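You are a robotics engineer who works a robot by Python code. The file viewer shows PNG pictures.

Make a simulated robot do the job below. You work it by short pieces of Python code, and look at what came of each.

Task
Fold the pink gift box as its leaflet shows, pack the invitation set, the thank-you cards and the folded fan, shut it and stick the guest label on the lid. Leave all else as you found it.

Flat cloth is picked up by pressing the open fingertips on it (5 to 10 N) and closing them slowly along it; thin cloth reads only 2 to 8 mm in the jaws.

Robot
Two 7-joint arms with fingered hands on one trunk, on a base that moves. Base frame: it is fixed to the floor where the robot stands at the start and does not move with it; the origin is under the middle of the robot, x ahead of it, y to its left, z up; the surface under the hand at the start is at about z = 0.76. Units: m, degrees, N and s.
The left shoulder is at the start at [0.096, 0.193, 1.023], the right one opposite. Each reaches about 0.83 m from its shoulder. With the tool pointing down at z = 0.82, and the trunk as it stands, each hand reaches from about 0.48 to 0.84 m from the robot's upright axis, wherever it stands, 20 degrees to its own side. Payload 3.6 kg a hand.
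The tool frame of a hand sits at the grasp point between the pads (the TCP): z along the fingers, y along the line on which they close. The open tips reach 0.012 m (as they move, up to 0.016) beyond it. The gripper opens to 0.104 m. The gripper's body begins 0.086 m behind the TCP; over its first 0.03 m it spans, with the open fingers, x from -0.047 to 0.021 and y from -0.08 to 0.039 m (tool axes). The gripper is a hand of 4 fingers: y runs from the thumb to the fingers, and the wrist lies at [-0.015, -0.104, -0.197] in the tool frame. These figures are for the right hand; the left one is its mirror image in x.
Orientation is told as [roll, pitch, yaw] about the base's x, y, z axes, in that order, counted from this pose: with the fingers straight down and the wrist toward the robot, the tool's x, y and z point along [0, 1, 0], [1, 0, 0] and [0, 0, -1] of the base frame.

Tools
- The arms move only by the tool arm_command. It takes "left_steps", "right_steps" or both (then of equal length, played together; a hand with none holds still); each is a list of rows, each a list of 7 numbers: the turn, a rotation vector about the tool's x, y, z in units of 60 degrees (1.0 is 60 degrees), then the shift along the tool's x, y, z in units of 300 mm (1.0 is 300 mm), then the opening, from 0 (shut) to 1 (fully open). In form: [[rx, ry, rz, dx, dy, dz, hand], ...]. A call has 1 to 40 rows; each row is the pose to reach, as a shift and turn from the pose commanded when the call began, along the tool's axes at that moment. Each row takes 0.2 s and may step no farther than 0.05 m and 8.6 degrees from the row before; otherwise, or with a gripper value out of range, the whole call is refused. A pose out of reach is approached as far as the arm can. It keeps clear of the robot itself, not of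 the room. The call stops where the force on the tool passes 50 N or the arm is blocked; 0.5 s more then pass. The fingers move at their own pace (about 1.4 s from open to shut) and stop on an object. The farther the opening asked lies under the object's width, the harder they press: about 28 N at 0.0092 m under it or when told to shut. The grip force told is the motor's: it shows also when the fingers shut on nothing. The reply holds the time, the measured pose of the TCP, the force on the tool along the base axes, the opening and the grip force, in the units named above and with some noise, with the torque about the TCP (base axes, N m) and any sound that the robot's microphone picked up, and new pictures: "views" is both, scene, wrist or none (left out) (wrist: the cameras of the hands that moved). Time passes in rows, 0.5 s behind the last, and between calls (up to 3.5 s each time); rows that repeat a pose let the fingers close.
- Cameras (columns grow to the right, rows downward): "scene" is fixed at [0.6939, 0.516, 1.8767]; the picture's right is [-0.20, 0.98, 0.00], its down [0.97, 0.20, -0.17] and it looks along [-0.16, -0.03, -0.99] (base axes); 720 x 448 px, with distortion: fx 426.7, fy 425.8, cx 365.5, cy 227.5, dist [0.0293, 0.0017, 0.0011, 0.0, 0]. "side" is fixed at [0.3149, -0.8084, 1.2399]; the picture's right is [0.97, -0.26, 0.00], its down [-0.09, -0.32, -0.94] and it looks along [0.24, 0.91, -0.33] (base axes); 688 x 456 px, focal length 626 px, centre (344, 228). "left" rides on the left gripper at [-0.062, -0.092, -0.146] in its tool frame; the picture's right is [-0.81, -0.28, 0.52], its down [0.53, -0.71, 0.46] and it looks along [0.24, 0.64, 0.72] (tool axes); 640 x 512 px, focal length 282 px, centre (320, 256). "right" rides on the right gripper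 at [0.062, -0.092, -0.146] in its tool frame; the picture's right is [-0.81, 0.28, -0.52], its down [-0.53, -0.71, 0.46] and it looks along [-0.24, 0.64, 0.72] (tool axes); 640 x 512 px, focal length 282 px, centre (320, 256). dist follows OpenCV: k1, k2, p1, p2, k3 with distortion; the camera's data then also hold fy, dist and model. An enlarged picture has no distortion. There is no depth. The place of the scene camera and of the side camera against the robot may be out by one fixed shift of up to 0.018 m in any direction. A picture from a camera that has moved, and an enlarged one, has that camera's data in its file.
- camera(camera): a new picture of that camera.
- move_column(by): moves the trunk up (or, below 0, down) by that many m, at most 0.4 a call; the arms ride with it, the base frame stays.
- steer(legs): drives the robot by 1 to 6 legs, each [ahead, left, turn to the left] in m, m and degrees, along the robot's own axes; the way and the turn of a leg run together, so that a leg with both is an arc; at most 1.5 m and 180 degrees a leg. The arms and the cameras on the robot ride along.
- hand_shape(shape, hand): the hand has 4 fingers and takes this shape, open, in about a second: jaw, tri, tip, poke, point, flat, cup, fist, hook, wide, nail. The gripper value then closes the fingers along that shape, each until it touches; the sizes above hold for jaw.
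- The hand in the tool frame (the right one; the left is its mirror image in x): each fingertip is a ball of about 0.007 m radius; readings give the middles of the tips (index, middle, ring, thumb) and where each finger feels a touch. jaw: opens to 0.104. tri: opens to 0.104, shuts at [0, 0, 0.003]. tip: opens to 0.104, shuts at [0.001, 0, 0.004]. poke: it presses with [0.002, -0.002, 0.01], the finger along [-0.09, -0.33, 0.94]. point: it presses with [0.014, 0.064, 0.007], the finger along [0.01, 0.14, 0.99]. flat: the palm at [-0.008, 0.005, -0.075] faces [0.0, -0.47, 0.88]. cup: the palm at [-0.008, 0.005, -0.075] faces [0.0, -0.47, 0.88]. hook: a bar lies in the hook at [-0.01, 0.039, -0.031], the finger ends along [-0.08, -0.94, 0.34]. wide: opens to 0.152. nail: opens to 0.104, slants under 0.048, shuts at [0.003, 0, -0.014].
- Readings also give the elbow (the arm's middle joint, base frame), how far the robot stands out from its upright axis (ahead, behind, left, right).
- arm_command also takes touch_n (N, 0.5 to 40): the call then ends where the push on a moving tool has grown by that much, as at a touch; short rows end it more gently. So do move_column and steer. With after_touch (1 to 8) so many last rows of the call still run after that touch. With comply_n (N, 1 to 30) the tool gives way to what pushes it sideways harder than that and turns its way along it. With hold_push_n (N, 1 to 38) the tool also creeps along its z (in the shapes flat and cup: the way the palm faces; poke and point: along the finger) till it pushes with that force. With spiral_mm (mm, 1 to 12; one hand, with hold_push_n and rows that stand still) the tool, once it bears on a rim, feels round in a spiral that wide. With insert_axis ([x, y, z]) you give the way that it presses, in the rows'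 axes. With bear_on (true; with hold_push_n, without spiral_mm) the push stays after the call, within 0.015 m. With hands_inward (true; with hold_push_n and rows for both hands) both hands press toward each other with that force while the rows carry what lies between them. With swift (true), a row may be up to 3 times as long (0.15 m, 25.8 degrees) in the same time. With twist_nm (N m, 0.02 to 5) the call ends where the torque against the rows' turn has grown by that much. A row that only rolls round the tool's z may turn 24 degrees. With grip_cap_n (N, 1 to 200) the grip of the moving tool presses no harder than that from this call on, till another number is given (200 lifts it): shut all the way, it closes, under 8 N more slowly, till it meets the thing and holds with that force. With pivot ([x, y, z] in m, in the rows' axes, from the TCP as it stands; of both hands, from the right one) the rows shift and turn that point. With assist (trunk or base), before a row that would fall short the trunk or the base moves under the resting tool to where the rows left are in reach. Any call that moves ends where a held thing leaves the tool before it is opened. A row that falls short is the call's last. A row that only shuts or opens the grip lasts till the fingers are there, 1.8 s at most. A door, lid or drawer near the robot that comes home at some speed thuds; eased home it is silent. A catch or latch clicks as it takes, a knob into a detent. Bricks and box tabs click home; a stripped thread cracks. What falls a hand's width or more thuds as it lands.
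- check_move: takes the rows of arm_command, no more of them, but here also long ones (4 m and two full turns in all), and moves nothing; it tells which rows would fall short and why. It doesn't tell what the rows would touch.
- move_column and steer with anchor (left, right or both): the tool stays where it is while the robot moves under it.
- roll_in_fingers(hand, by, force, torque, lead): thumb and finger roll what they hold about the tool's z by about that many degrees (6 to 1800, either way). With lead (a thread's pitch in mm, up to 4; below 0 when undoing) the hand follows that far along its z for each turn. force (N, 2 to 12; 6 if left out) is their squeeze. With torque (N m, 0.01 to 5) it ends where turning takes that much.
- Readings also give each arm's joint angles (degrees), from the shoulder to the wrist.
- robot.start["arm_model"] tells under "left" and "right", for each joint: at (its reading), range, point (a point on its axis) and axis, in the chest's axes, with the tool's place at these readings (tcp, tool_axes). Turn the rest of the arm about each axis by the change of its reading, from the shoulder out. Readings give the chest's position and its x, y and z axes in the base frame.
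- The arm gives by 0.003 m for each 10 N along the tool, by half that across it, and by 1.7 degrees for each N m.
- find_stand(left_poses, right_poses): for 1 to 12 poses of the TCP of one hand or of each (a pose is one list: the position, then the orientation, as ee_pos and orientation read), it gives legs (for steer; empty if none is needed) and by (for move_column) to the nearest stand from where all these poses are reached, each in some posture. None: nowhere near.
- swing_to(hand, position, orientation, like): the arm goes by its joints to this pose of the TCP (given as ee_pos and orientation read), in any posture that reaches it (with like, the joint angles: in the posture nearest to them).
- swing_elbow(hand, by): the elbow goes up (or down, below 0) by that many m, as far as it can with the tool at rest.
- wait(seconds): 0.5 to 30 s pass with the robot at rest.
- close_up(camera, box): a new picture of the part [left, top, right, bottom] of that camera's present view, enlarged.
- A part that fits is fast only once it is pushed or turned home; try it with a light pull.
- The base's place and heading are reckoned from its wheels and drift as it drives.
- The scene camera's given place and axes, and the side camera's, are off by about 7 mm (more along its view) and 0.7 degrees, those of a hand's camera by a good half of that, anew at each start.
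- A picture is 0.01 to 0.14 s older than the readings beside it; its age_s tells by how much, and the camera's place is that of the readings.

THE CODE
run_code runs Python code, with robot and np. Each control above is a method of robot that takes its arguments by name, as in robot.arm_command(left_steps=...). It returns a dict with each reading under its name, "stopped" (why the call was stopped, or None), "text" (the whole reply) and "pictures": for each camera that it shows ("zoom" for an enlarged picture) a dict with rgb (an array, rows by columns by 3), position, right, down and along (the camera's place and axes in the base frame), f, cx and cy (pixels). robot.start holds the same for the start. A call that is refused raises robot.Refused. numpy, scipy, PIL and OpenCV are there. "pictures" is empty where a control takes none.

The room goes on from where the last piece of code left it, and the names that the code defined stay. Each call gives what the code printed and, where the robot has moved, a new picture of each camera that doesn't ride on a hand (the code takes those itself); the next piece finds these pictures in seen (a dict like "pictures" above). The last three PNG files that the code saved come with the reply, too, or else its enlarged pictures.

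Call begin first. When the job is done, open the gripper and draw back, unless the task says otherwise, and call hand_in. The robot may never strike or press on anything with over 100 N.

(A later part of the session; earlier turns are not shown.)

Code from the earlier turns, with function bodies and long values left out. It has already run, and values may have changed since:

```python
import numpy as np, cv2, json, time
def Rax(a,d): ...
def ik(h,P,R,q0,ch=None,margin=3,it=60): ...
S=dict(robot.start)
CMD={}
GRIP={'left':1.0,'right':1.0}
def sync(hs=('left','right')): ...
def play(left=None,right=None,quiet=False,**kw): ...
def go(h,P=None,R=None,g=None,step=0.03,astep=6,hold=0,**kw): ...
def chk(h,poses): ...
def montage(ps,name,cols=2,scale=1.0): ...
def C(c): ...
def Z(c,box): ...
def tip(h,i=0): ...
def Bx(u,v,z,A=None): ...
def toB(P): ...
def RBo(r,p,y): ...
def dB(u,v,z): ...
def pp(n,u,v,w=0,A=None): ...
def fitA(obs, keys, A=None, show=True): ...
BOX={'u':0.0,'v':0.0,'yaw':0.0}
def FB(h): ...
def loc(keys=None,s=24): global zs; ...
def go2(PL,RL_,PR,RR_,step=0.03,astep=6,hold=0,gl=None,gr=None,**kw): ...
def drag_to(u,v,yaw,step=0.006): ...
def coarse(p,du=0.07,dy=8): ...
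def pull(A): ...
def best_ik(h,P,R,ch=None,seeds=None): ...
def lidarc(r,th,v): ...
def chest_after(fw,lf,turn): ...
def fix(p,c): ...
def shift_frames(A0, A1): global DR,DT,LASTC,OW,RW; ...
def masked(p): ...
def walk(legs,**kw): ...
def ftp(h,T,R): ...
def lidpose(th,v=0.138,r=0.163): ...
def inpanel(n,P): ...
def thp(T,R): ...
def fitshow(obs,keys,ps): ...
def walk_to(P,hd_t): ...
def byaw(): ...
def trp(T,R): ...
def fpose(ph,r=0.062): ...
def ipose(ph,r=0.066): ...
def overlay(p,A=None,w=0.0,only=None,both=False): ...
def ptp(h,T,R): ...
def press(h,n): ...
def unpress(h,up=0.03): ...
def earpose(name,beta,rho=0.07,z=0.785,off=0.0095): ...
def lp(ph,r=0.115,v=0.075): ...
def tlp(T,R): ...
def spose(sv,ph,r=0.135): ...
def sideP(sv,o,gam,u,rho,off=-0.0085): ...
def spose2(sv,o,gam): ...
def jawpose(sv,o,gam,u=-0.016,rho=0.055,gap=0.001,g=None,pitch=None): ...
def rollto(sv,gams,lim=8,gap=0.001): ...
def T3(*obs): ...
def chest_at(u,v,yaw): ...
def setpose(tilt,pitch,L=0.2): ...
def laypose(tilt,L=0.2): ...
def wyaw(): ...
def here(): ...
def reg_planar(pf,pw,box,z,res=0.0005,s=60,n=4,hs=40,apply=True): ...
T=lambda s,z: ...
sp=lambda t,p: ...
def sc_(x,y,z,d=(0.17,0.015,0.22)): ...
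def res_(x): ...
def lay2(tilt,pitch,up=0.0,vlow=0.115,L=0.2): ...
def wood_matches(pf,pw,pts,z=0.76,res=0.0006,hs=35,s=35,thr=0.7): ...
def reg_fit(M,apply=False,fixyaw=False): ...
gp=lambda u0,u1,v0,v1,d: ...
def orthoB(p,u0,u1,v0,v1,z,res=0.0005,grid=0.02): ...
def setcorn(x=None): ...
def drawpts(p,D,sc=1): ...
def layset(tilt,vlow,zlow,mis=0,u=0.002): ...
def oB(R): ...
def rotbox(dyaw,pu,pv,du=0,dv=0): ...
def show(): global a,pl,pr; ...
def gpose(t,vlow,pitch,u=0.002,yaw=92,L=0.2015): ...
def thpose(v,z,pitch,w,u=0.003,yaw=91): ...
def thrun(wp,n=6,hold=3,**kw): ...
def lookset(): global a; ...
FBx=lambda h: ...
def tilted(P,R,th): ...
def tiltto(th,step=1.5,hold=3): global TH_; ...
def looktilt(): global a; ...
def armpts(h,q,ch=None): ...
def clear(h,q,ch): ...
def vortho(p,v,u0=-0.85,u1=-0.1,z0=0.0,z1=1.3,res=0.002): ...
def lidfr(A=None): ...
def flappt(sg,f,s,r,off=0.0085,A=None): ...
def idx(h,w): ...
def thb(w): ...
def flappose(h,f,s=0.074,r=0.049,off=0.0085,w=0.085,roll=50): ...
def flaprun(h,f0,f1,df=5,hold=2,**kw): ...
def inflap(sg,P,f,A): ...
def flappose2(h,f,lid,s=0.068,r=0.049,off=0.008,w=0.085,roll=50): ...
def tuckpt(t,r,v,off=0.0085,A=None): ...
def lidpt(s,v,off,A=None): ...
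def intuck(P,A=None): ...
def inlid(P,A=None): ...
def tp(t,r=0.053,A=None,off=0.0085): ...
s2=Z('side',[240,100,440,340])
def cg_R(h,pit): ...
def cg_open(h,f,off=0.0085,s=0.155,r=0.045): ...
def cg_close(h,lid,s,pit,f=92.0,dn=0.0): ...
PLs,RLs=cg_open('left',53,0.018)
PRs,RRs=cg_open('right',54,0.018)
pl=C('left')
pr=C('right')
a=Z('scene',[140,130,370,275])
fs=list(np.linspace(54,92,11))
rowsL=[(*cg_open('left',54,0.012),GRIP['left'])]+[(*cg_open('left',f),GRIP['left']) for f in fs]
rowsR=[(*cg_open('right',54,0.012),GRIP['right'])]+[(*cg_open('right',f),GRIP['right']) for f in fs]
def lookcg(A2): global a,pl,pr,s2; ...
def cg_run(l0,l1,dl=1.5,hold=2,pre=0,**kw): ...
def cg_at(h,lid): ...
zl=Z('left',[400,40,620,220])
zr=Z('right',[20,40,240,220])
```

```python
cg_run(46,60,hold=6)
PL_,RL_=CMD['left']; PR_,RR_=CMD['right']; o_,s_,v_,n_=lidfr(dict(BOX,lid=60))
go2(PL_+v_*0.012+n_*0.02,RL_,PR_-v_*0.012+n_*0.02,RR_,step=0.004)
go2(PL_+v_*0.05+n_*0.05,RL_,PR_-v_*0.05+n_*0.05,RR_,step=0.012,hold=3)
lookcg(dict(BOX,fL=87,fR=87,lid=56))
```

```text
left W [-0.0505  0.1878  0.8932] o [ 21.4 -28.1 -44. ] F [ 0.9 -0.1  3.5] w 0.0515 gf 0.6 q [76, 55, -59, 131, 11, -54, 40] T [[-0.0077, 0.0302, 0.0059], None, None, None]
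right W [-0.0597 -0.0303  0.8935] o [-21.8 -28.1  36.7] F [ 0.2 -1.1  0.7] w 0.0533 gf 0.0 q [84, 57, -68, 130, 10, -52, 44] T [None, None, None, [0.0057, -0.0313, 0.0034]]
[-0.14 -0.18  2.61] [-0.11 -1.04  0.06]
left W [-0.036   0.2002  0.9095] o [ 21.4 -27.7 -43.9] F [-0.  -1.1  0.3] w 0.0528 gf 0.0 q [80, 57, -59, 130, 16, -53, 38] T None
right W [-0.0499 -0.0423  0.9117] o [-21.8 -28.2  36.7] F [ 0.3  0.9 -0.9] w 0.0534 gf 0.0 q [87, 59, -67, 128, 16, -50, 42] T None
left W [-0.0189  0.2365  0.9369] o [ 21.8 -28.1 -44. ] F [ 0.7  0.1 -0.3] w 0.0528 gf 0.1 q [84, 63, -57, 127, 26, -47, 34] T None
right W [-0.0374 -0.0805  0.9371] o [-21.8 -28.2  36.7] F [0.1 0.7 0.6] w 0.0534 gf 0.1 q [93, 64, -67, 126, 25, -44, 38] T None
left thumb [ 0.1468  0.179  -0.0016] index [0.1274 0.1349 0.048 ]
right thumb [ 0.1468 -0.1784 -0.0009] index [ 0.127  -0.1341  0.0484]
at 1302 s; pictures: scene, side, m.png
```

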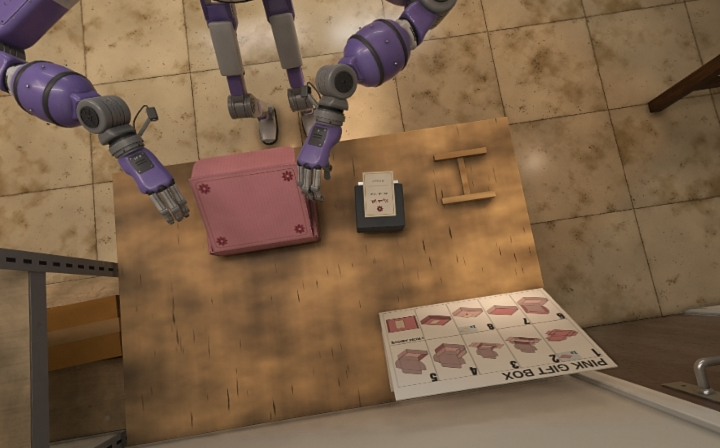

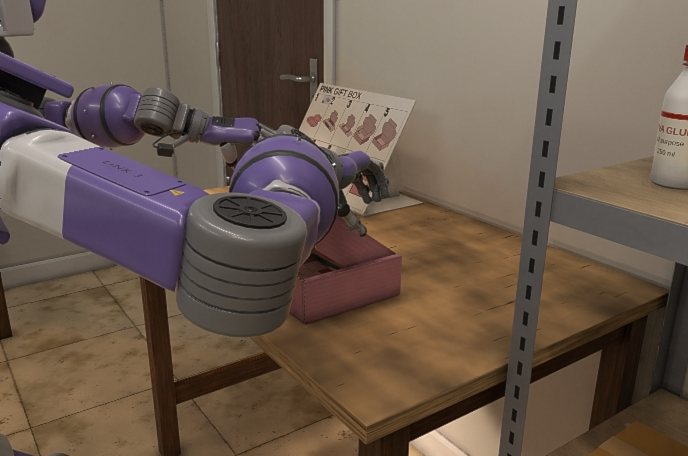

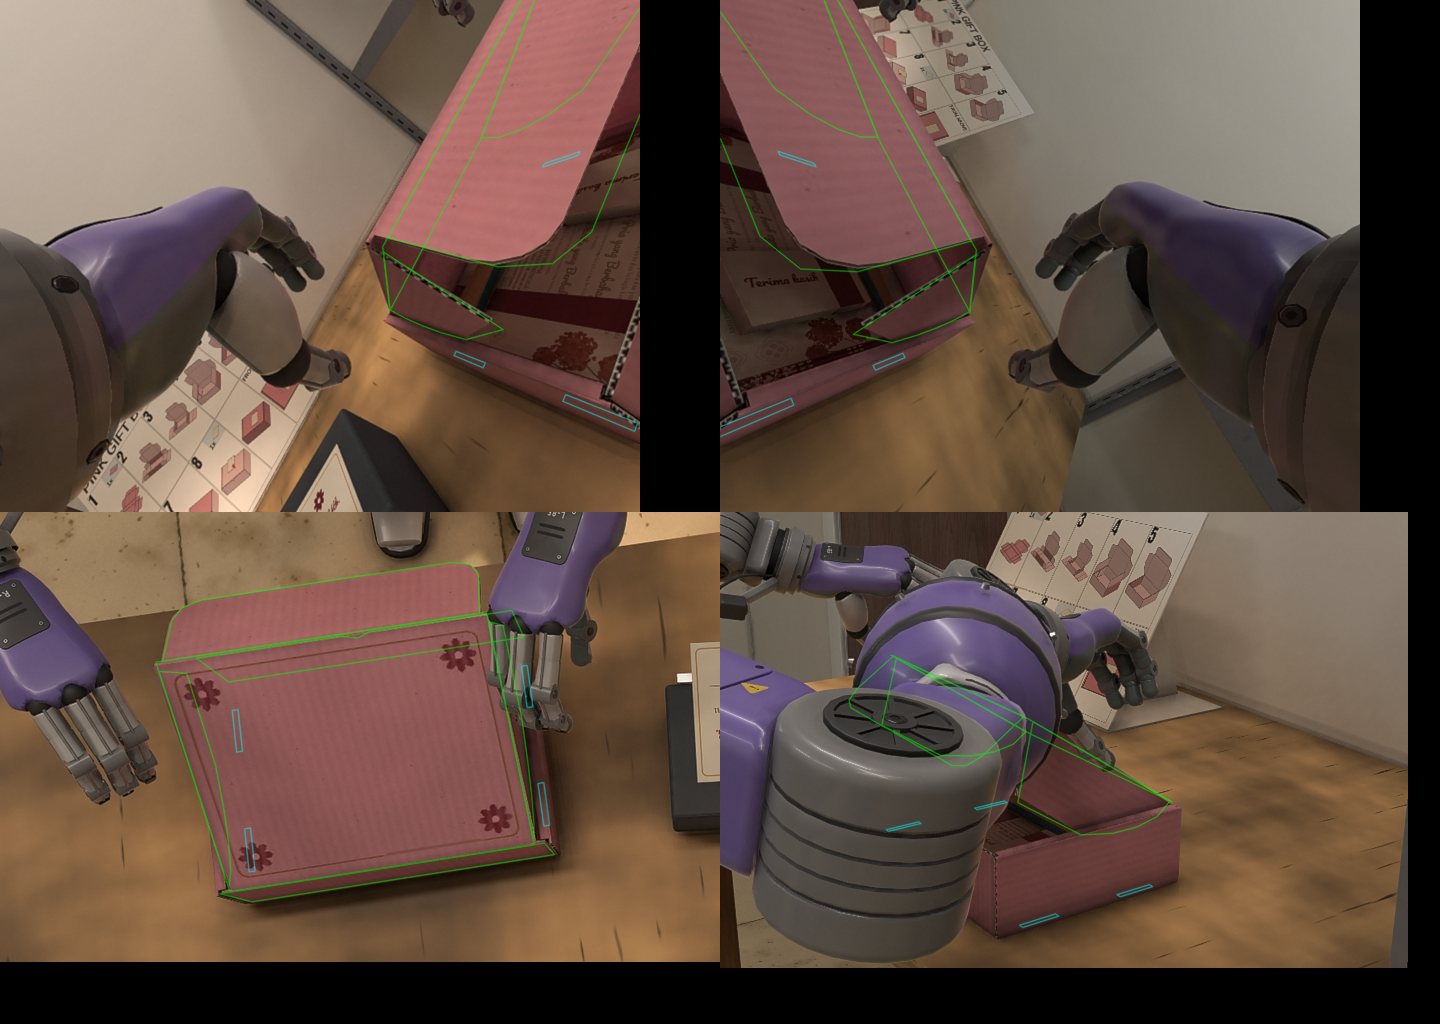

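```python
BOX.update(fL=87,fR=87)
A1=fitA([(pl,'lid',(0.361,0.12,0),(369,242)),(pl,'fL',(0.331,0.184,0),(492,323)),(pr,'lid',(0.361,-0.12,0),(270,243)),(pr,'fR',(0.331,-0.184,0),(143,327)),(pl,'tuck',(0.428,0.095,0),(563,228)),(pr,'tuck',(0.428,-0.095,0),(78,228))],['lid','tuck'],A=dict(BOX,lid=54))
BOX.update(A1)
go('left',Bx(0.10,0.13,0.93),RBo(0,0,-75),g=0.1)
RB_=RBo(0,0,-88)
go('left',Bx(0.135,0.025,0.90),RB_)
go('left',Bx(0.13,0.025,0.81),RB_,step=0.012,touch_n=2)
print([toB(tip('left',i)).round(4) for i in range(4)])
WT=0.05
def fpose(lid,tau,off=0.0085,offf=0.009,r=0.042,v=0.0,w=WT,yaw=12):
    A=dict(BOX,lid=lid); o,sd_,vd,n=lidfr(A); T=tuckpt(tau,r,v,off,A)
    def Rof(p): return Rax(dB(0,1,0),p)@RBo(0,0,yaw)
    f=lambda p:min((T+Rof(p)@(t-thb(w))-o)@n for t in (idx('right',w),np.array([-0.011,w/2+0.0065,0.004])))-offf
    from scipy.optimize import brentq
    p=brentq(f,-85,25); R=Rof(p); return T-R@thb(w),R,p
q=S['right_joint angles']
for l,t in [(54,60),(57,80),(62,100),(69,106),(73,106)]:
    P,R,p=fpose(l,t); q,e=ik('right',P,R,q); print(l,t,round(p,1),toB(P).round(3),np.round(q),round(e,4),inlid(P+R@idx('right',WT),dict(BOX,lid=l)),toB(pp('tuck',0.428,0,0,dict(BOX,lid=l,tuck=t))).round(4))
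```

```text
{'lid': 53.7428, 'tuck': 72.1185} res mm [1.  0.9 0.2 1.  0.5 2.5]
left W [0.0799 0.1999 0.9283] o [ -0.2   0.1 -78.7] F [ 0.1 -0.5 -1.1] w 0.0081 gf 0.0 q [115, 24, -67, 44, 102, -79, -58] T None
  !! left off by 0.0651 m 7.2 deg
  >> left hand out of reach, approached as far as the arm can: row 2 (row 2: the arm is stretched; short by 0.006 m and 1.0 degrees)
left W [0.0916 0.1548 0.9146] o [ -0.2   0.1 -84.3] F [ 0.1  0.4 -0.3] w 0.0081 gf 0.1 q [120, 4, -64, 9, 100, -84, -77] T None
  !! left off by 0.1164 m 7.2 deg
  >> left hand out of reach, approached as far as the arm can: row 1 (row 1: the arm is stretched; short by 0.005 m and 0.0 degrees)
left W [0.0911 0.1524 0.91  ] o [ -0.3   0.3 -84.3] F [-1.2 -0.1 -0.2] w 0.0081 gf 0.1 q [120, 4, -67, 9, 103, -83, -77] T None
[array([0.1079, 0.0696, 0.9067]), array([0.1242, 0.0711, 0.9058]), array([0.1418, 0.0736, 0.9089]), array([0.1098, 0.0942, 0.9072])]
54 60 -4.8 [-0.066  0.007  0.946] [103.  25. -65. 120.  41. -99.  65.] 0.0 [0.1713 0.0195 0.009 ] [-0.1178 -0.      0.9226]
57 80 -18.0 [-0.067  0.007  0.929] [100.  27. -73. 128.  23. -97.  70.] 0.0 [0.1666 0.0195 0.009 ] [-0.1082 -0.      0.8926]
62 100 -27.6 [-0.065  0.007  0.907] [ 96.  29. -81. 130.   6. -94.  73.] 0.0001 [0.156  0.0195 0.009 ] [-0.0919 -0.      0.8634]
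69 106 -34.4 [-0.068  0.007  0.886] [ 93.  29. -87. 130.  -8. -92.  76.] 0.0001 [0.1513 0.0195 0.009 ] [-0.0869 -0.      0.8392]
73 106 -38.4 [-0.071  0.007  0.874] [ 91.  30. -91. 129. -17. -92.  78.] 0.0 [0.1513 0.0195 0.009 ] [-0.0867 -0.      0.8264]
at 1306 s; pictures: scene, side
```

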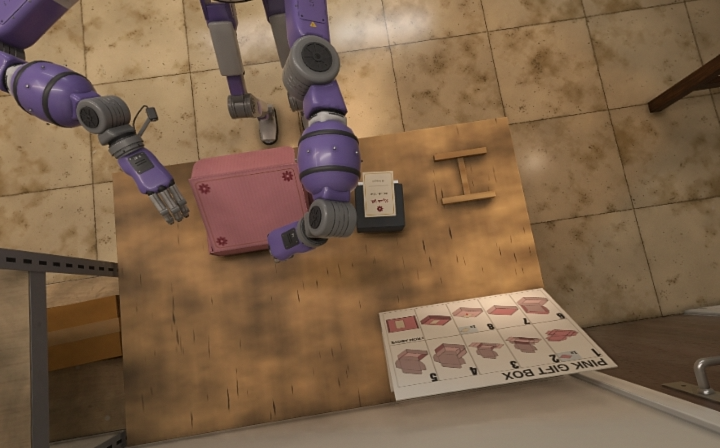

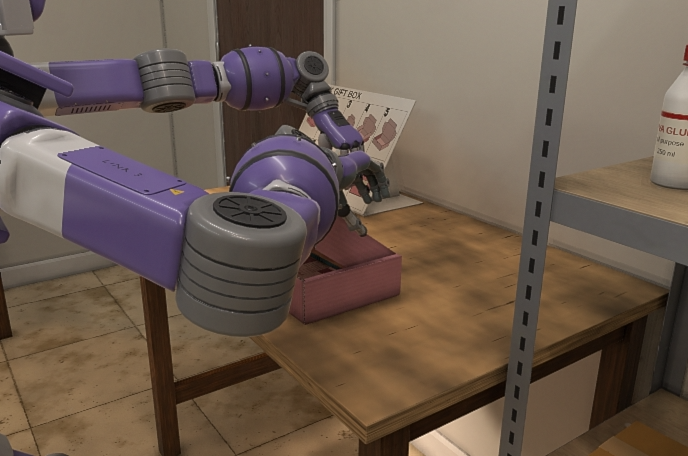

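```python
sync('left')
RB_=RBo(0,-3,-25); TB=np.array([0,-0.06,0.002])
for z in (0.91,0.815):
    q,e=ik('left',Bx(0.115,0.03,z)-RB_@TB,RB_,[105,20,-65,50,60,-70,0]); print(np.round(q),e)
go('left',Bx(0.10,0.11,0.94),RBo(0,-3,-55),g=0.5)
go('left',Bx(0.118,0.03,0.92)-RB_@TB,RB_,g=1.0)
go('left',Bx(0.118,0.03,0.818)-RB_@TB,RB_,step=0.012,touch_n=2)
go('left',Bx(0.1075,0.03,0.818)-RB_@TB,RB_,step=0.003,touch_n=1.2)
print([toB(tip('left',i)).round(4) for i in range(4)])
P,R,p=fpose(53.7,72,off=0.016,offf=0.016,v=0.015)
go('right',Bx(-0.08,-0.12,1.0),RBo(0,-12,20),g=WT/0.104)
go('right',P+[0,0,0.04],R)
go('right',P,R,step=0.01,touch_n=2)
print(intuck(tip('right',3)),inlid(tip('right',0)),inlid(tip('right',1)))
lookcg(dict(BOX))
```

```text
[112.   6. -62.  44.  57. -61.  10.] 9.070956309994669e-05
[104.   4. -64.  38.  55. -50.   7.] 0.00011761191106516952
left W [0.08   0.1797 0.941 ] o [ -0.1  -3.3 -58.7] F [-1.1  0.5 -0.1] w 0.0493 gf 0.0 q [114, 32, -70, 65, 94, -64, -26] T None
left W [0.1453 0.07   0.9258] o [ -0.1  -3.3 -28.7] F [ 0.6  0.6 -0.2] w 0.1023 gf 0.1 q [119, 8, -80, 43, 73, -55, 12] T None
left W [0.1458 0.0706 0.8216] o [ -0.   -3.3 -28.9] F [ 0.1 -0.4 -0.1] w 0.1023 gf 0.0 q [109, 4, -80, 35, 70, -45, 8] T None
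left W [0.1361 0.071  0.8227] o [  0.2  -3.3 -28.8] F [-0.1 -0.2 -0.1] w 0.1023 gf 0.2 q [110, 8, -85, 44, 70, -45, 15] T None
[array([ 0.208 , -0.0256,  0.8221]), array([ 0.2196, -0.0125,  0.8226]), array([0.2268, 0.0028, 0.8267]), array([0.1088, 0.0291, 0.8166])]
right W [-0.1146 -0.0387  0.9957] o [  0.2 -12.   16.3] F [-0.4  0.4  0.3] w 0.0502 gf 0.0 q [107, 57, -60, 134, 57, -78, 52] T None
right W [-0.0943  0.1024  0.9907] o [ -3.9 -17.6   8.8] F [ 0.3  1.8 -0.2] w 0.0502 gf 0.0 q [112, 24, -73, 126, 34, -100, 74] T None
right W [-0.0952  0.1022  0.9517] o [ -3.8 -17.7   8.9] F [-0.2  0.2 -0.7] w 0.0502 gf 0.1 q [109, 25, -77, 127, 29, -98, 75] T None
[0.0433 0.0141 0.017 ] [0.1835 0.033  0.0143] [0.1813 0.0156 0.0172]
left thumb [-0.0214  0.029  -0.0083] index [-0.0978 -0.0257  0.0553]
right thumb [ 0.2198  0.0141 -0.036 ] index [0.1835 0.033  0.0143]
at 1319 s; pictures: scene, side, m.png
```

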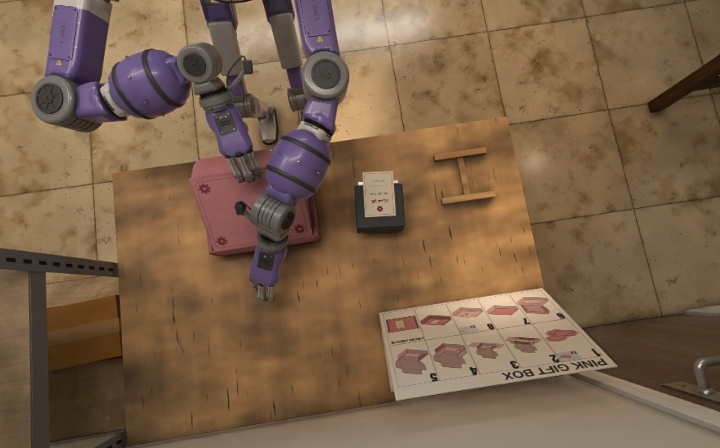

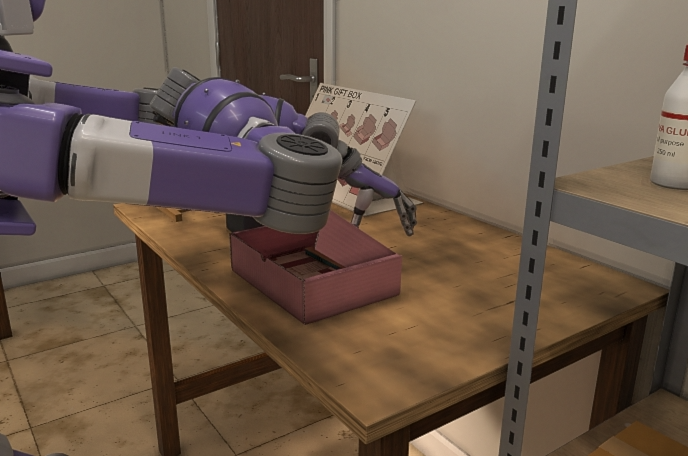

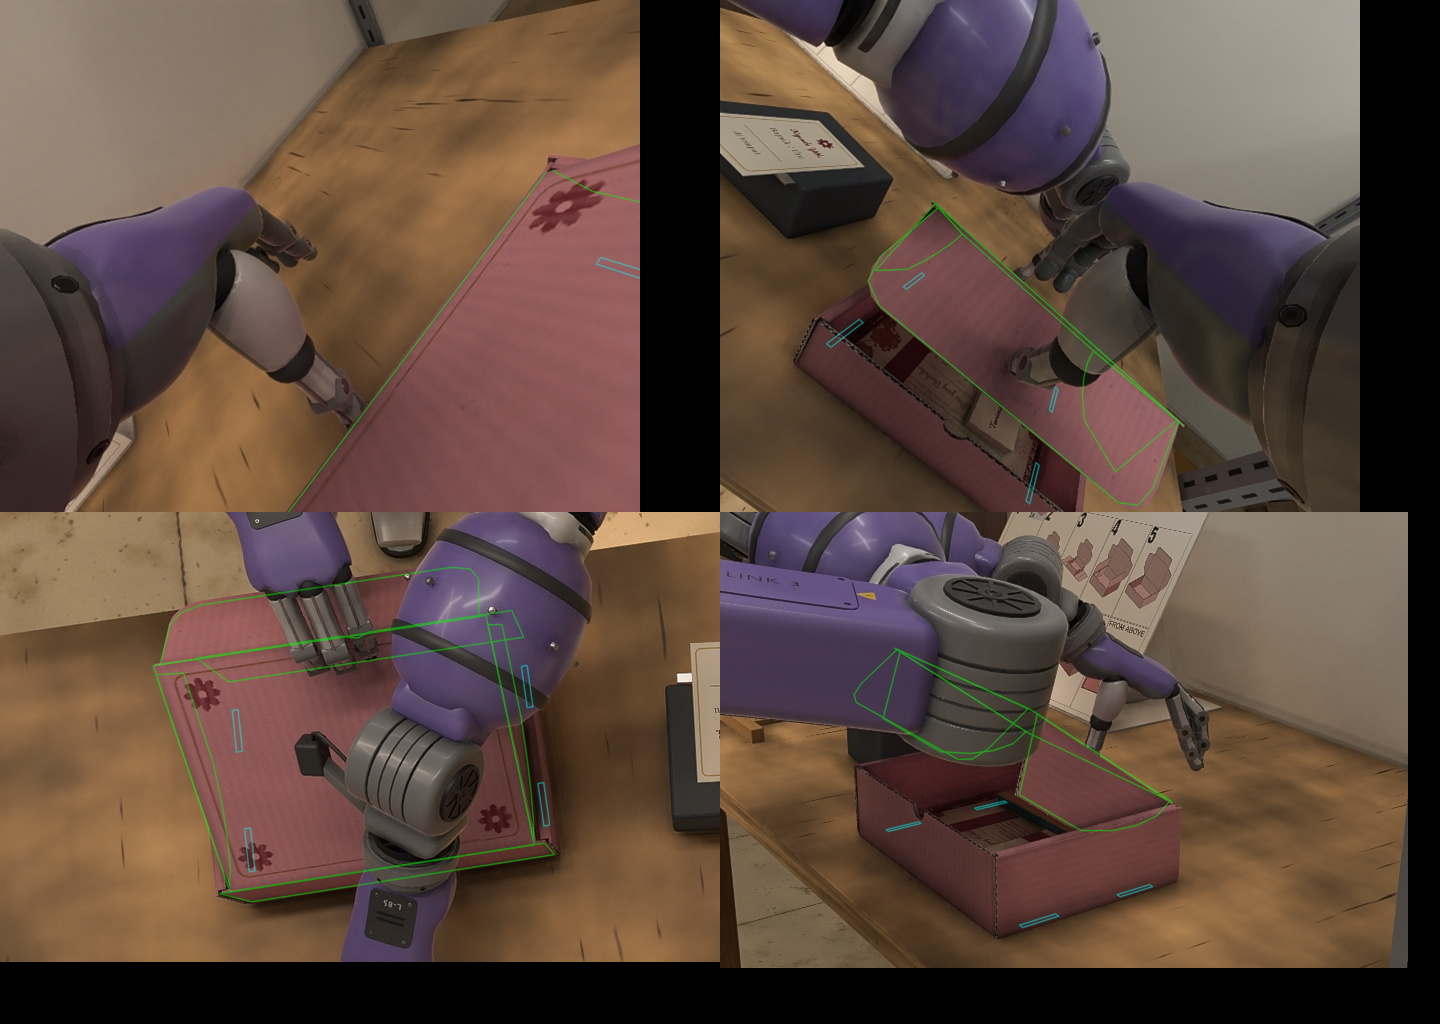

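```python
def frun(wps,n=5,hold=2,**kw):
    rows=[]
    for (l0,t0),(l1,t1) in zip(wps[:-1],wps[1:]):
        for k in range(1,n+1):
            P,R,p=fpose(l0+(l1-l0)*k/n,t0+(t1-t0)*k/n,v=0.005,off=0.0075); rows.append((P,R,GRIP['right']))
    play(right=rows+[rows[-1]]*hold,**kw); print(FBx('left'),FBx('right'))
P,R,p=fpose(53.7,72,off=0.010,offf=0.011,v=0.005); go('right',P,R,step=0.004)
frun([(53.7,72),(57,88),(61,102),(66,108)])
lookcg(dict(BOX,lid=66,tuck=108))
```

```text
right W [-0.0902  0.0929  0.9439] o [ -2.5 -13.2   8.6] F [-0.   0.9  0.9] w 0.0502 gf 0.0 q [108, 27, -75, 125, 34, -95, 73] T None
right W [-0.0877  0.0931  0.893 ] o [ -6.8 -30.   10.1] F [-4.8 -0.  -0.2] w 0.0502 gf 0.0 q [101, 28, -91, 129, 1, -93, 81] T [None, None, None, [-0.0009, -0.0294, 0.0073]]
[1.82 0.19 0.12] [-3.65  0.27  1.92]
left thumb [-0.0184  0.0281 -0.0113] index [-0.1072 -0.0257  0.0336]
right thumb [ 0.185   0.0056 -0.0427] index [0.1489 0.0244 0.0078]
at 1327 s; pictures: scene, side, m.png
```

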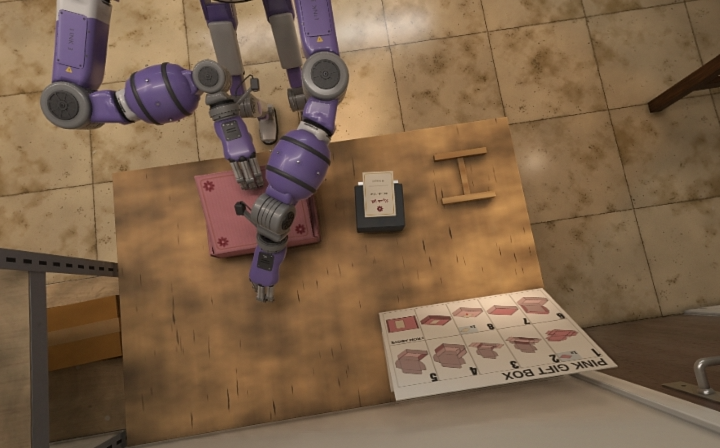

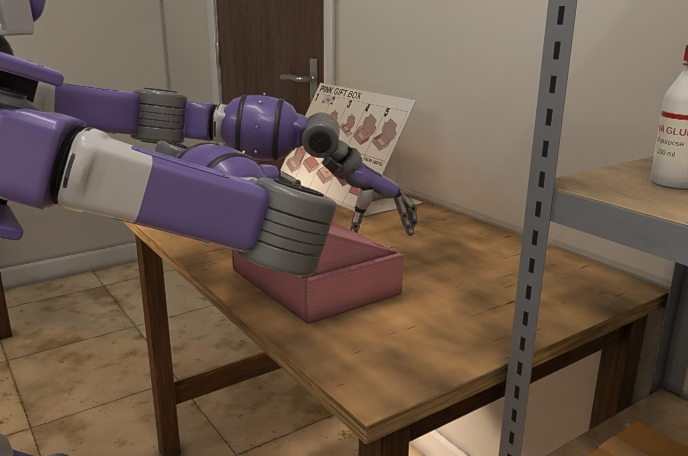

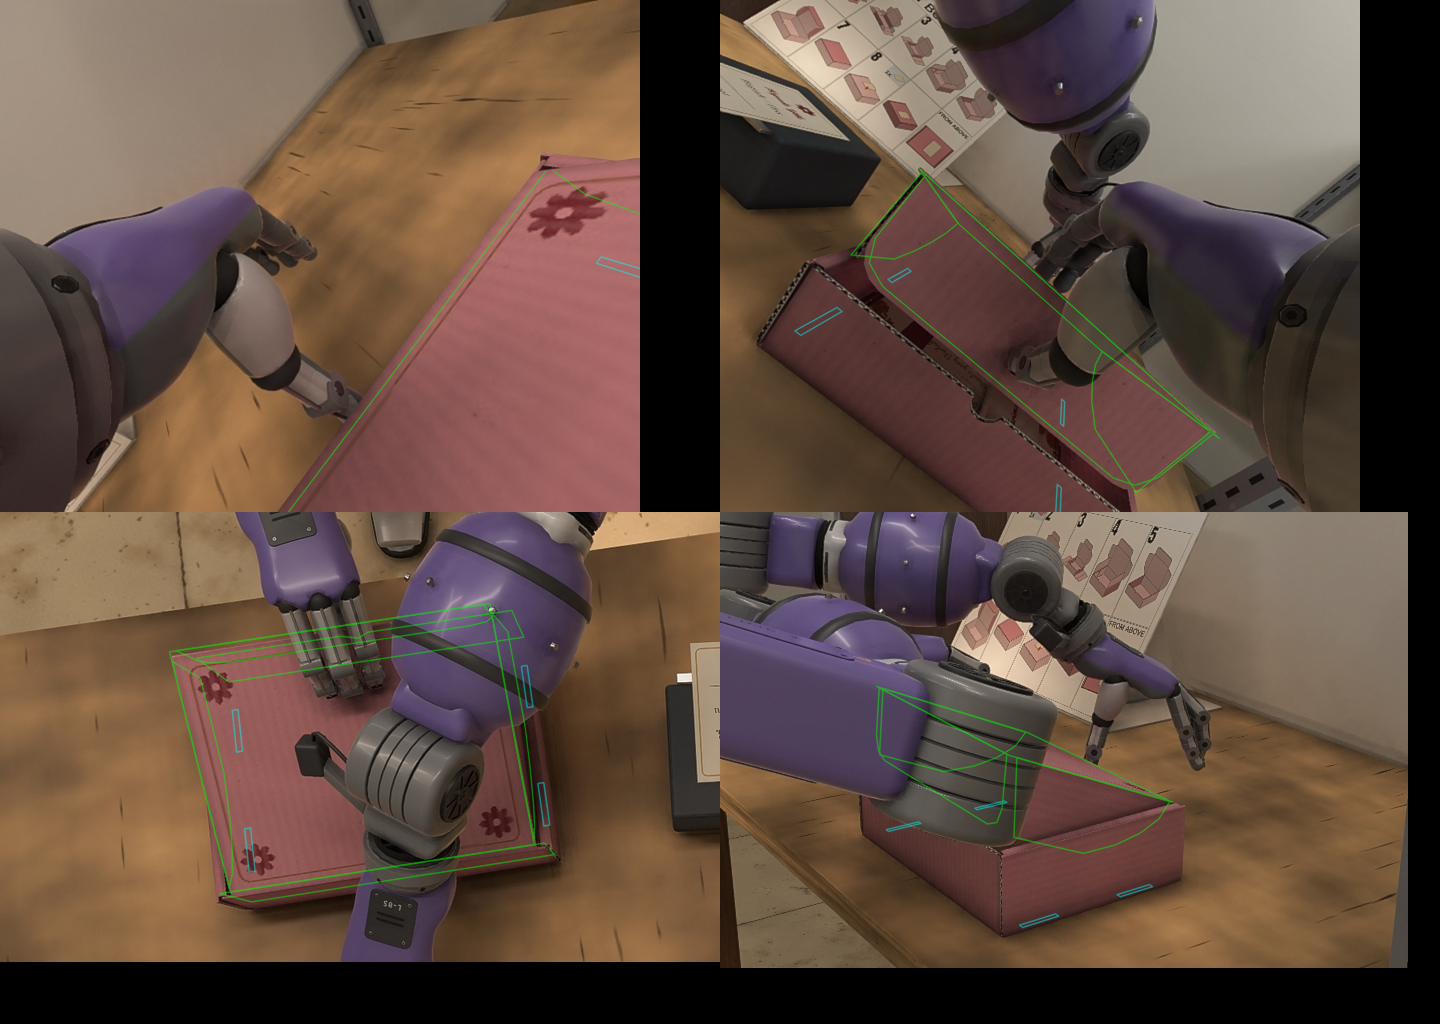

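```python
import inspect
rotbox(0,0,0,0.0035,0)
A2=dict(BOX,lid=66,tuck=104)
lookcg(A2)
print(FBx('left'),FBx('right'))
```

```text
left thumb [-0.0152  0.0281 -0.0127] index [-0.104  -0.0257  0.0321]
right thumb [ 0.1882  0.0056 -0.0441] index [0.1521 0.0244 0.0064]
[1.82 0.19 0.12] [-3.65  0.27  1.92]
at 1327 s; pictures: m.png
```

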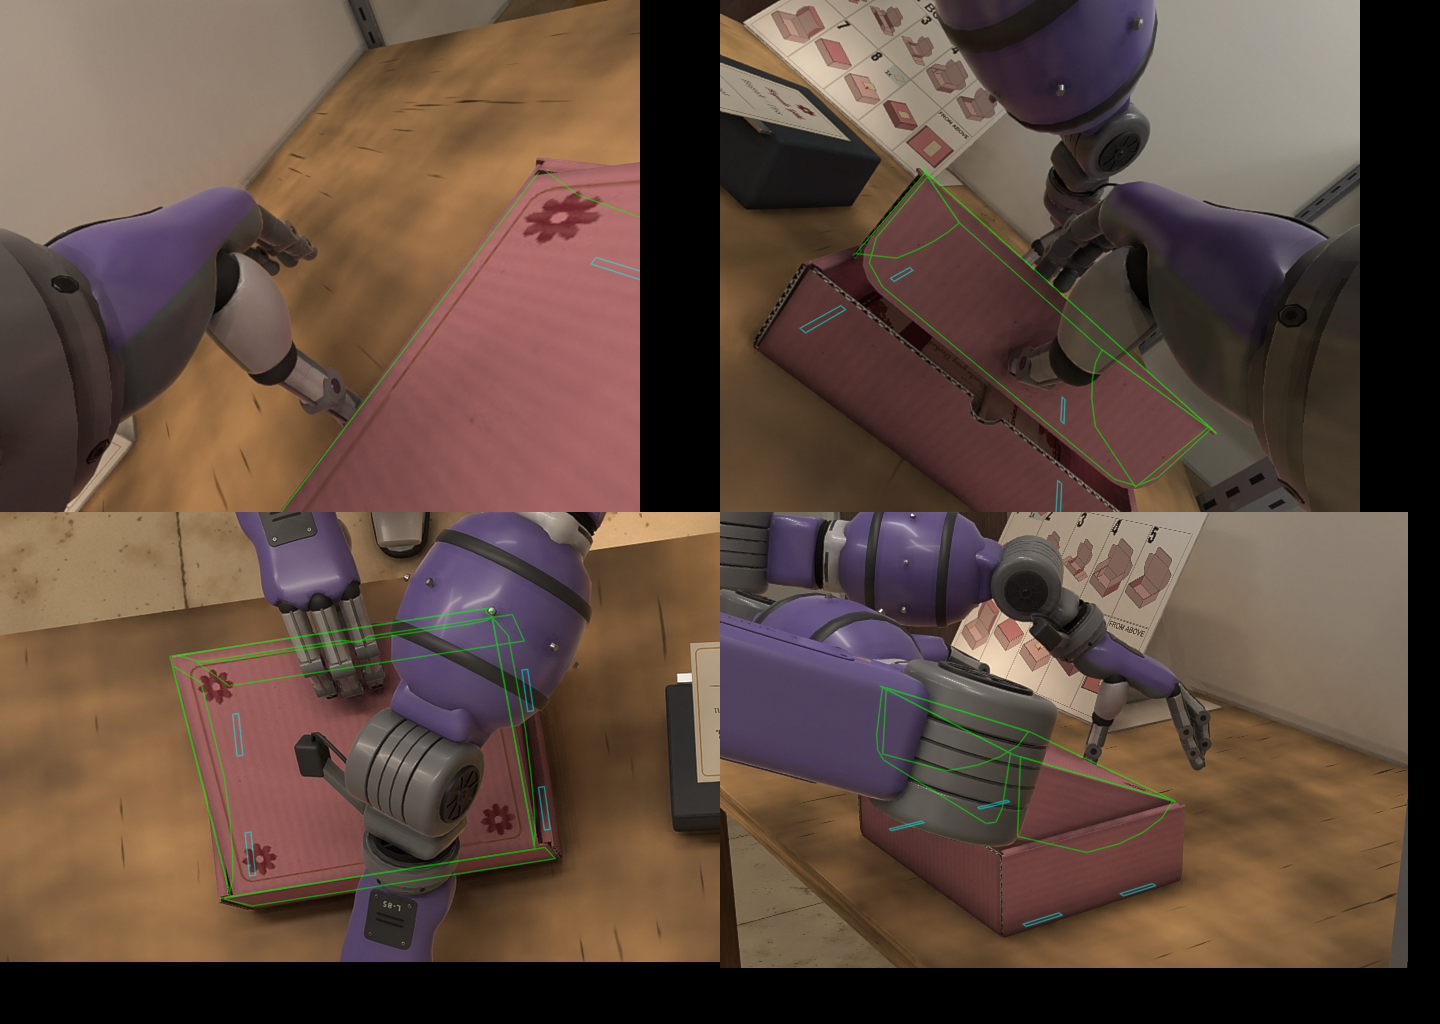

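```python
for lid,tau in [(66,104),(70,104),(73,104),(75,102),(73,107)]:
    A=dict(BOX,lid=lid)
    P,R,p=fpose(lid,tau,v=0.005,off=0.0075)
    print(lid,tau,'edge',toB(tuckpt(tau,0.067,0,0,A)).round(4),'thumb',toB(tuckpt(tau,0.042,0.005,0.0075,A)).round(4),'pitch',round(p,1),'P',toB(P).round(4))
print(toB(CMD['right'][0]), toB(tip('right',3)))
```

```text
66 104 edge [-0.0888 -0.      0.8492] thumb [-0.0916  0.005   0.8751] pitch -31.1 P [-0.0656  0.0119  0.8944]
70 104 edge [-0.0893 -0.      0.8362] thumb [-0.0939  0.005   0.8619] pitch -35.1 P [-0.0692  0.0119  0.8829]
73 104 edge [-0.089  -0.      0.8265] thumb [-0.095   0.005   0.8519] pitch -38.1 P [-0.0714  0.0119  0.8742]
75 102 edge [-0.0909 -0.      0.8201] thumb [-0.0969  0.005   0.8455] pitch -40.2 P [-0.0742  0.0119  0.8687]
73 107 edge [-0.0855 -0.      0.8264] thumb [-0.0928  0.005   0.8514] pitch -37.8 P [-0.0691  0.0119  0.8736]
[-0.0661  0.0119  0.8932] [-0.0929  0.0056  0.874 ]
at 1327 s; pictures: none, as the robot has not moved
```

```python
frun([(66,105),(72,106)],n=6)
A2=dict(BOX,lid=72,tuck=104)
lookcg(A2)
```

```text
right W [-0.092   0.0932  0.8757] o [ -8.9 -36.   11. ] F [-2.2 -0.3  1.8] w 0.0503 gf 0.1 q [97, 28, -96, 128, -11, -93, 83] T [None, None, None, [-0.0008, -0.0274, 0.0067]]
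[ 4.92 -0.4  -0.57] [-3.23 -0.19  2.  ]
left thumb [-0.0153  0.029  -0.0123] index [-0.1087 -0.0258  0.0231]
right thumb [ 0.1874  0.0054 -0.0439] index [0.1515 0.0241 0.0068]
at 1329 s; pictures: scene, side, m.png
```

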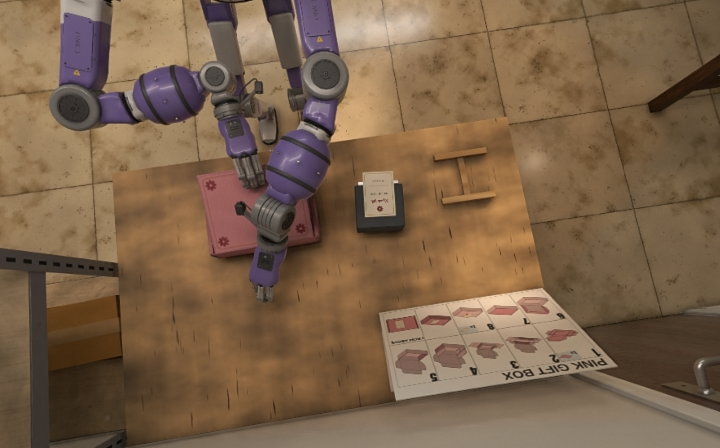

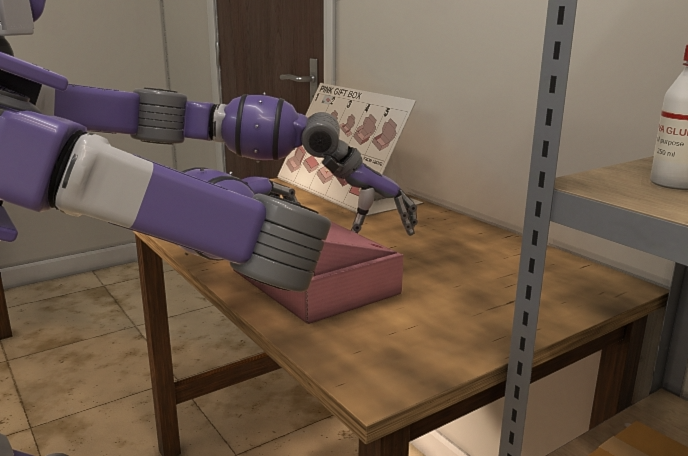

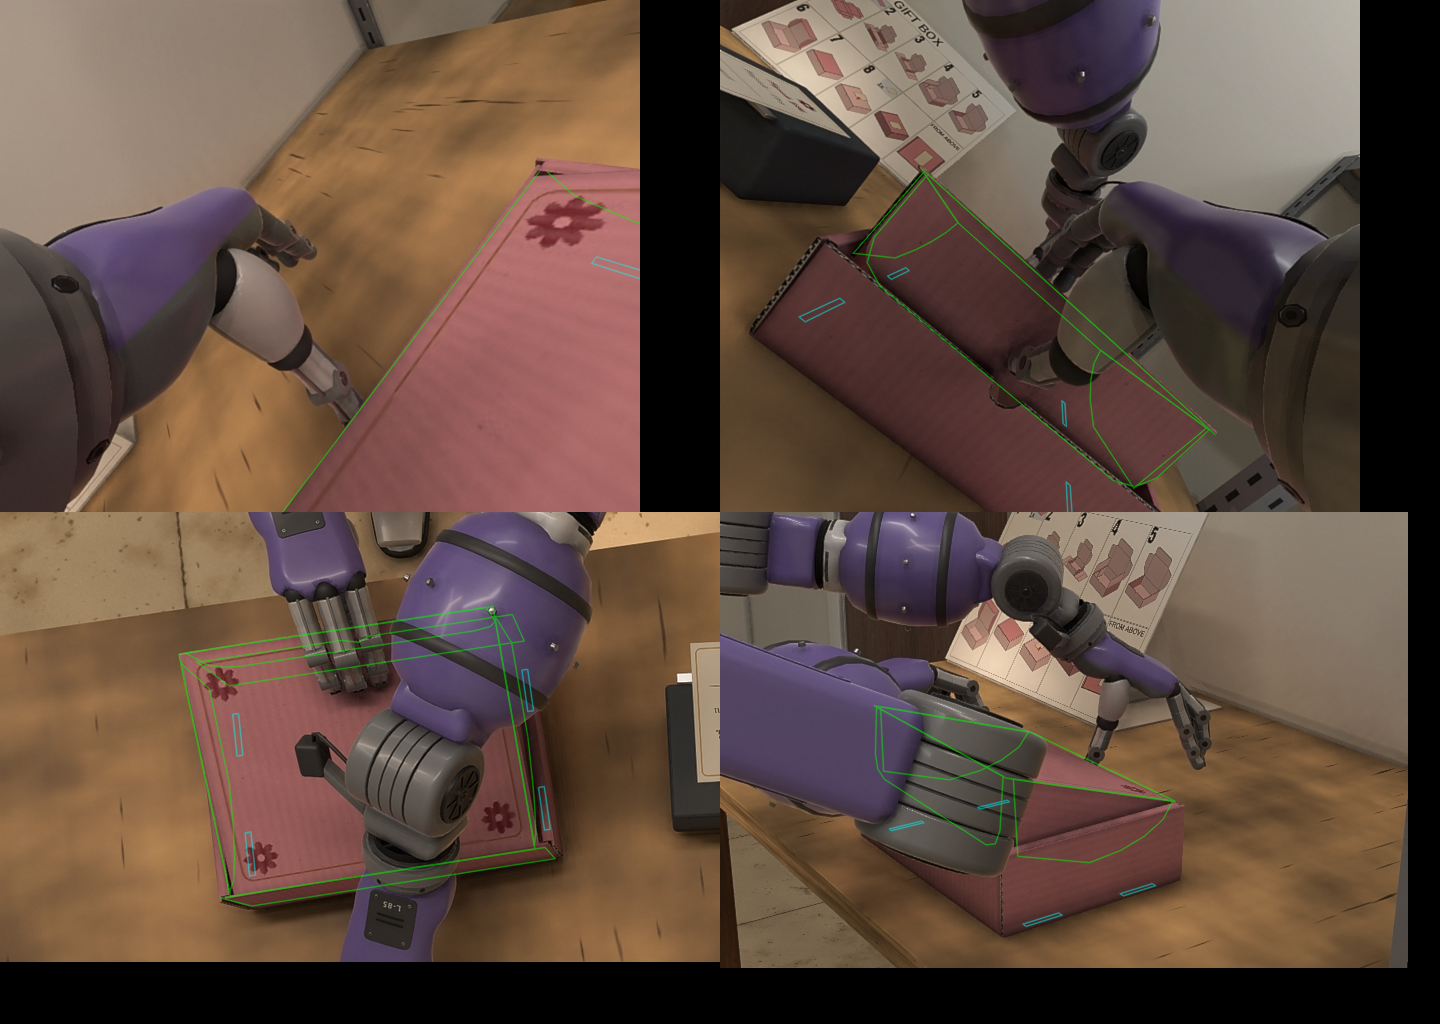

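```python
z1=Z('right',[60,170,260,330]); z2=Z('right',[240,320,480,512])
montage([z1,z2],'m.png',2)
```

```text
at 1329 s; pictures: m.png
```

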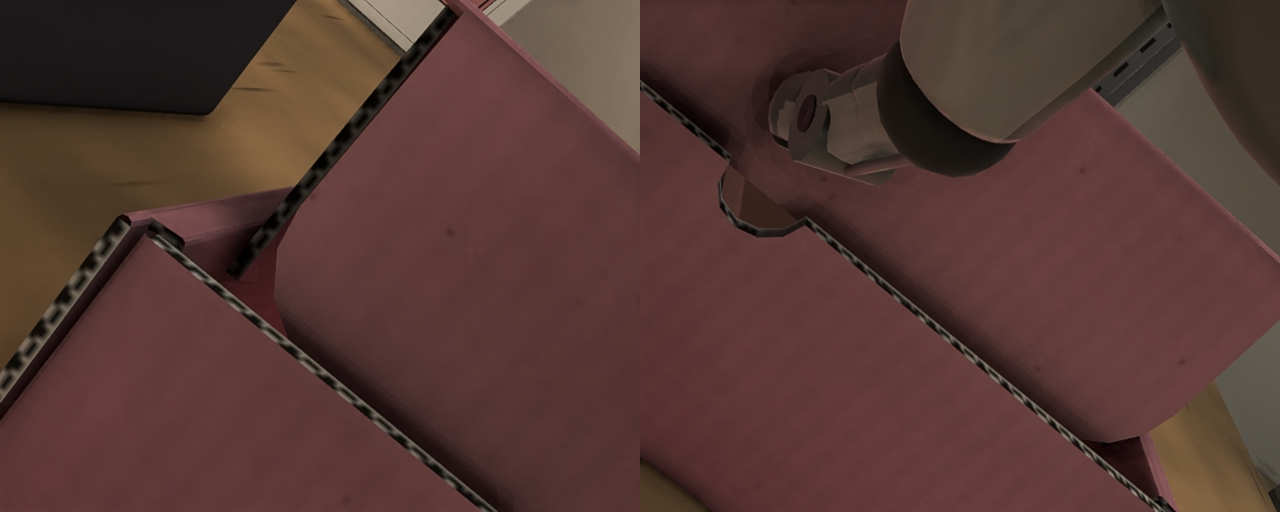

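```python
rotbox(0,0,0,0.0005,0)
frun([(72,105.5),(74.5,103)],n=4,hold=1)
wT=0.05
def fing(lid,s,v,pitch,off=0.007,w=wT,yaw=12):
    A=dict(BOX,lid=lid); o,sd_,vd,n=lidfr(A)
    R=Rax(dB(0,1,0),pitch)@RBo(0,0,yaw)
    ts=[idx('right',w),np.array([-0.011,w/2+0.0065,0.004])]
    P=lidpt(s,v,off,A)-R@ts[0]
    m=min((P+R@t-o)@n for t in ts)
    return P+n*(off-m),R
A2=dict(BOX,lid=74.5,tuck=102)
i0=inlid(CMD['right'][0]+CMD['right'][1]@idx('right',wT),A2); print(i0)
P,R,p0=fpose(74.5,103,v=0.005,off=0.0075)
rows=[]
for k in range(1,9):
    p=p0+(-12-p0)*k/8
    P,R=fing(74.5+1.0*k/8,i0[0],i0[1],p,off=0.009-0.002*min(1,k/2))
    rows.append((P,R,GRIP['right']))
    print(k,toB(P+R@thb(wT)).round(4))
print(chk('right',rows[-1:]))
```

```text
right W [-0.0957  0.0939  0.8695] o [ -9.3 -38.7  11.5] F [-3.   0.7  1.1] w 0.0504 gf 0.0 q [97, 28, -99, 128, -16, -94, 85] T [None, None, None, [-0.0015, -0.0287, 0.0078]]
[ 4.92 -0.4  -0.57] [-3.23 -0.19  2.  ]
[0.1524 0.0245 0.009 ]
1 [-0.0987  0.005   0.8488]
2 [-0.1012  0.005   0.8506]
3 [-0.1033  0.005   0.8536]
4 [-0.1051  0.005   0.8566]
5 [-0.1067  0.005   0.8598]
6 [-0.1081  0.005   0.863 ]
7 [-0.1093  0.005   0.8664]
8 [-0.1103  0.005   0.8697]
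every row is in reach
right fingertips at the last pose, as now bent (base frame): [[0.469, 0.23, 0.881], [0.478, 0.215, 0.882], [0.487, 0.202, 0.886], [0.419, 0.19, 0.868]]
at 1331 s; pictures: scene, side
```

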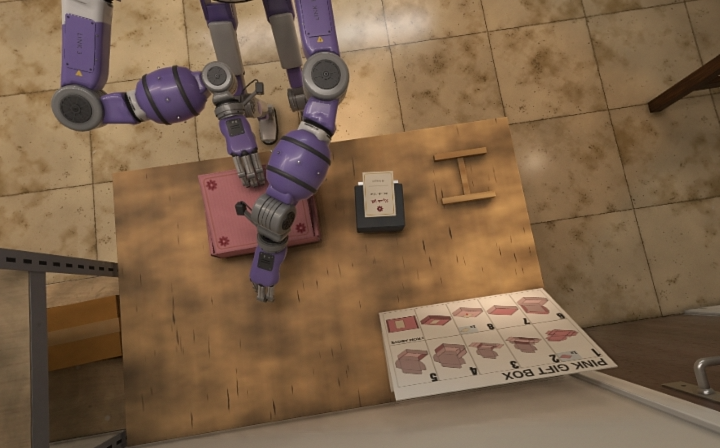

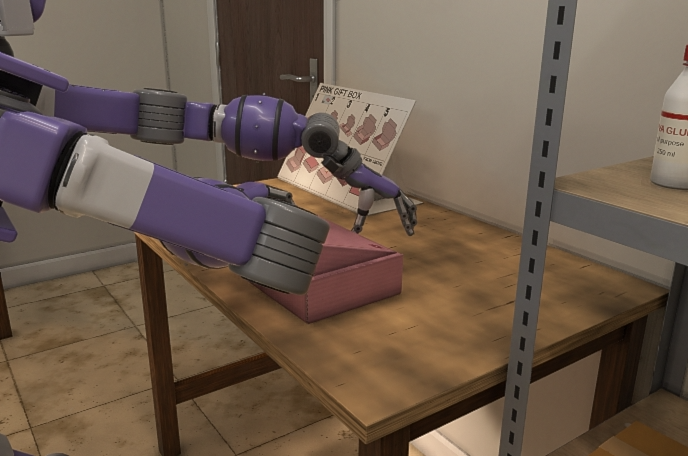

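```python
play(right=rows+[rows[-1]]*3); print(FBx('left'),FBx('right'))
A2=dict(BOX,lid=75.5,tuck=98)
lookcg(A2)
```

```text
right W [-0.0992  0.0937  0.8794] o [ -2.4 -12.2   8.3] F [-0.4  0.2  2. ] w 0.0489 gf 0.1 q [102, 28, -82, 125, 26, -91, 77] T [[0.0087, 0.0317, 0.0116], None, None, None]
[ 1.52 -0.36 -0.16] [ 0.21 -0.15  2.02]
left thumb [-0.0096  0.0288 -0.0145] index [-0.1093 -0.0278  0.0139]
right thumb [ 0.2087  0.0051 -0.0212] index [0.1522 0.0235 0.0049]
at 1333 s; pictures: scene, side, m.png
```

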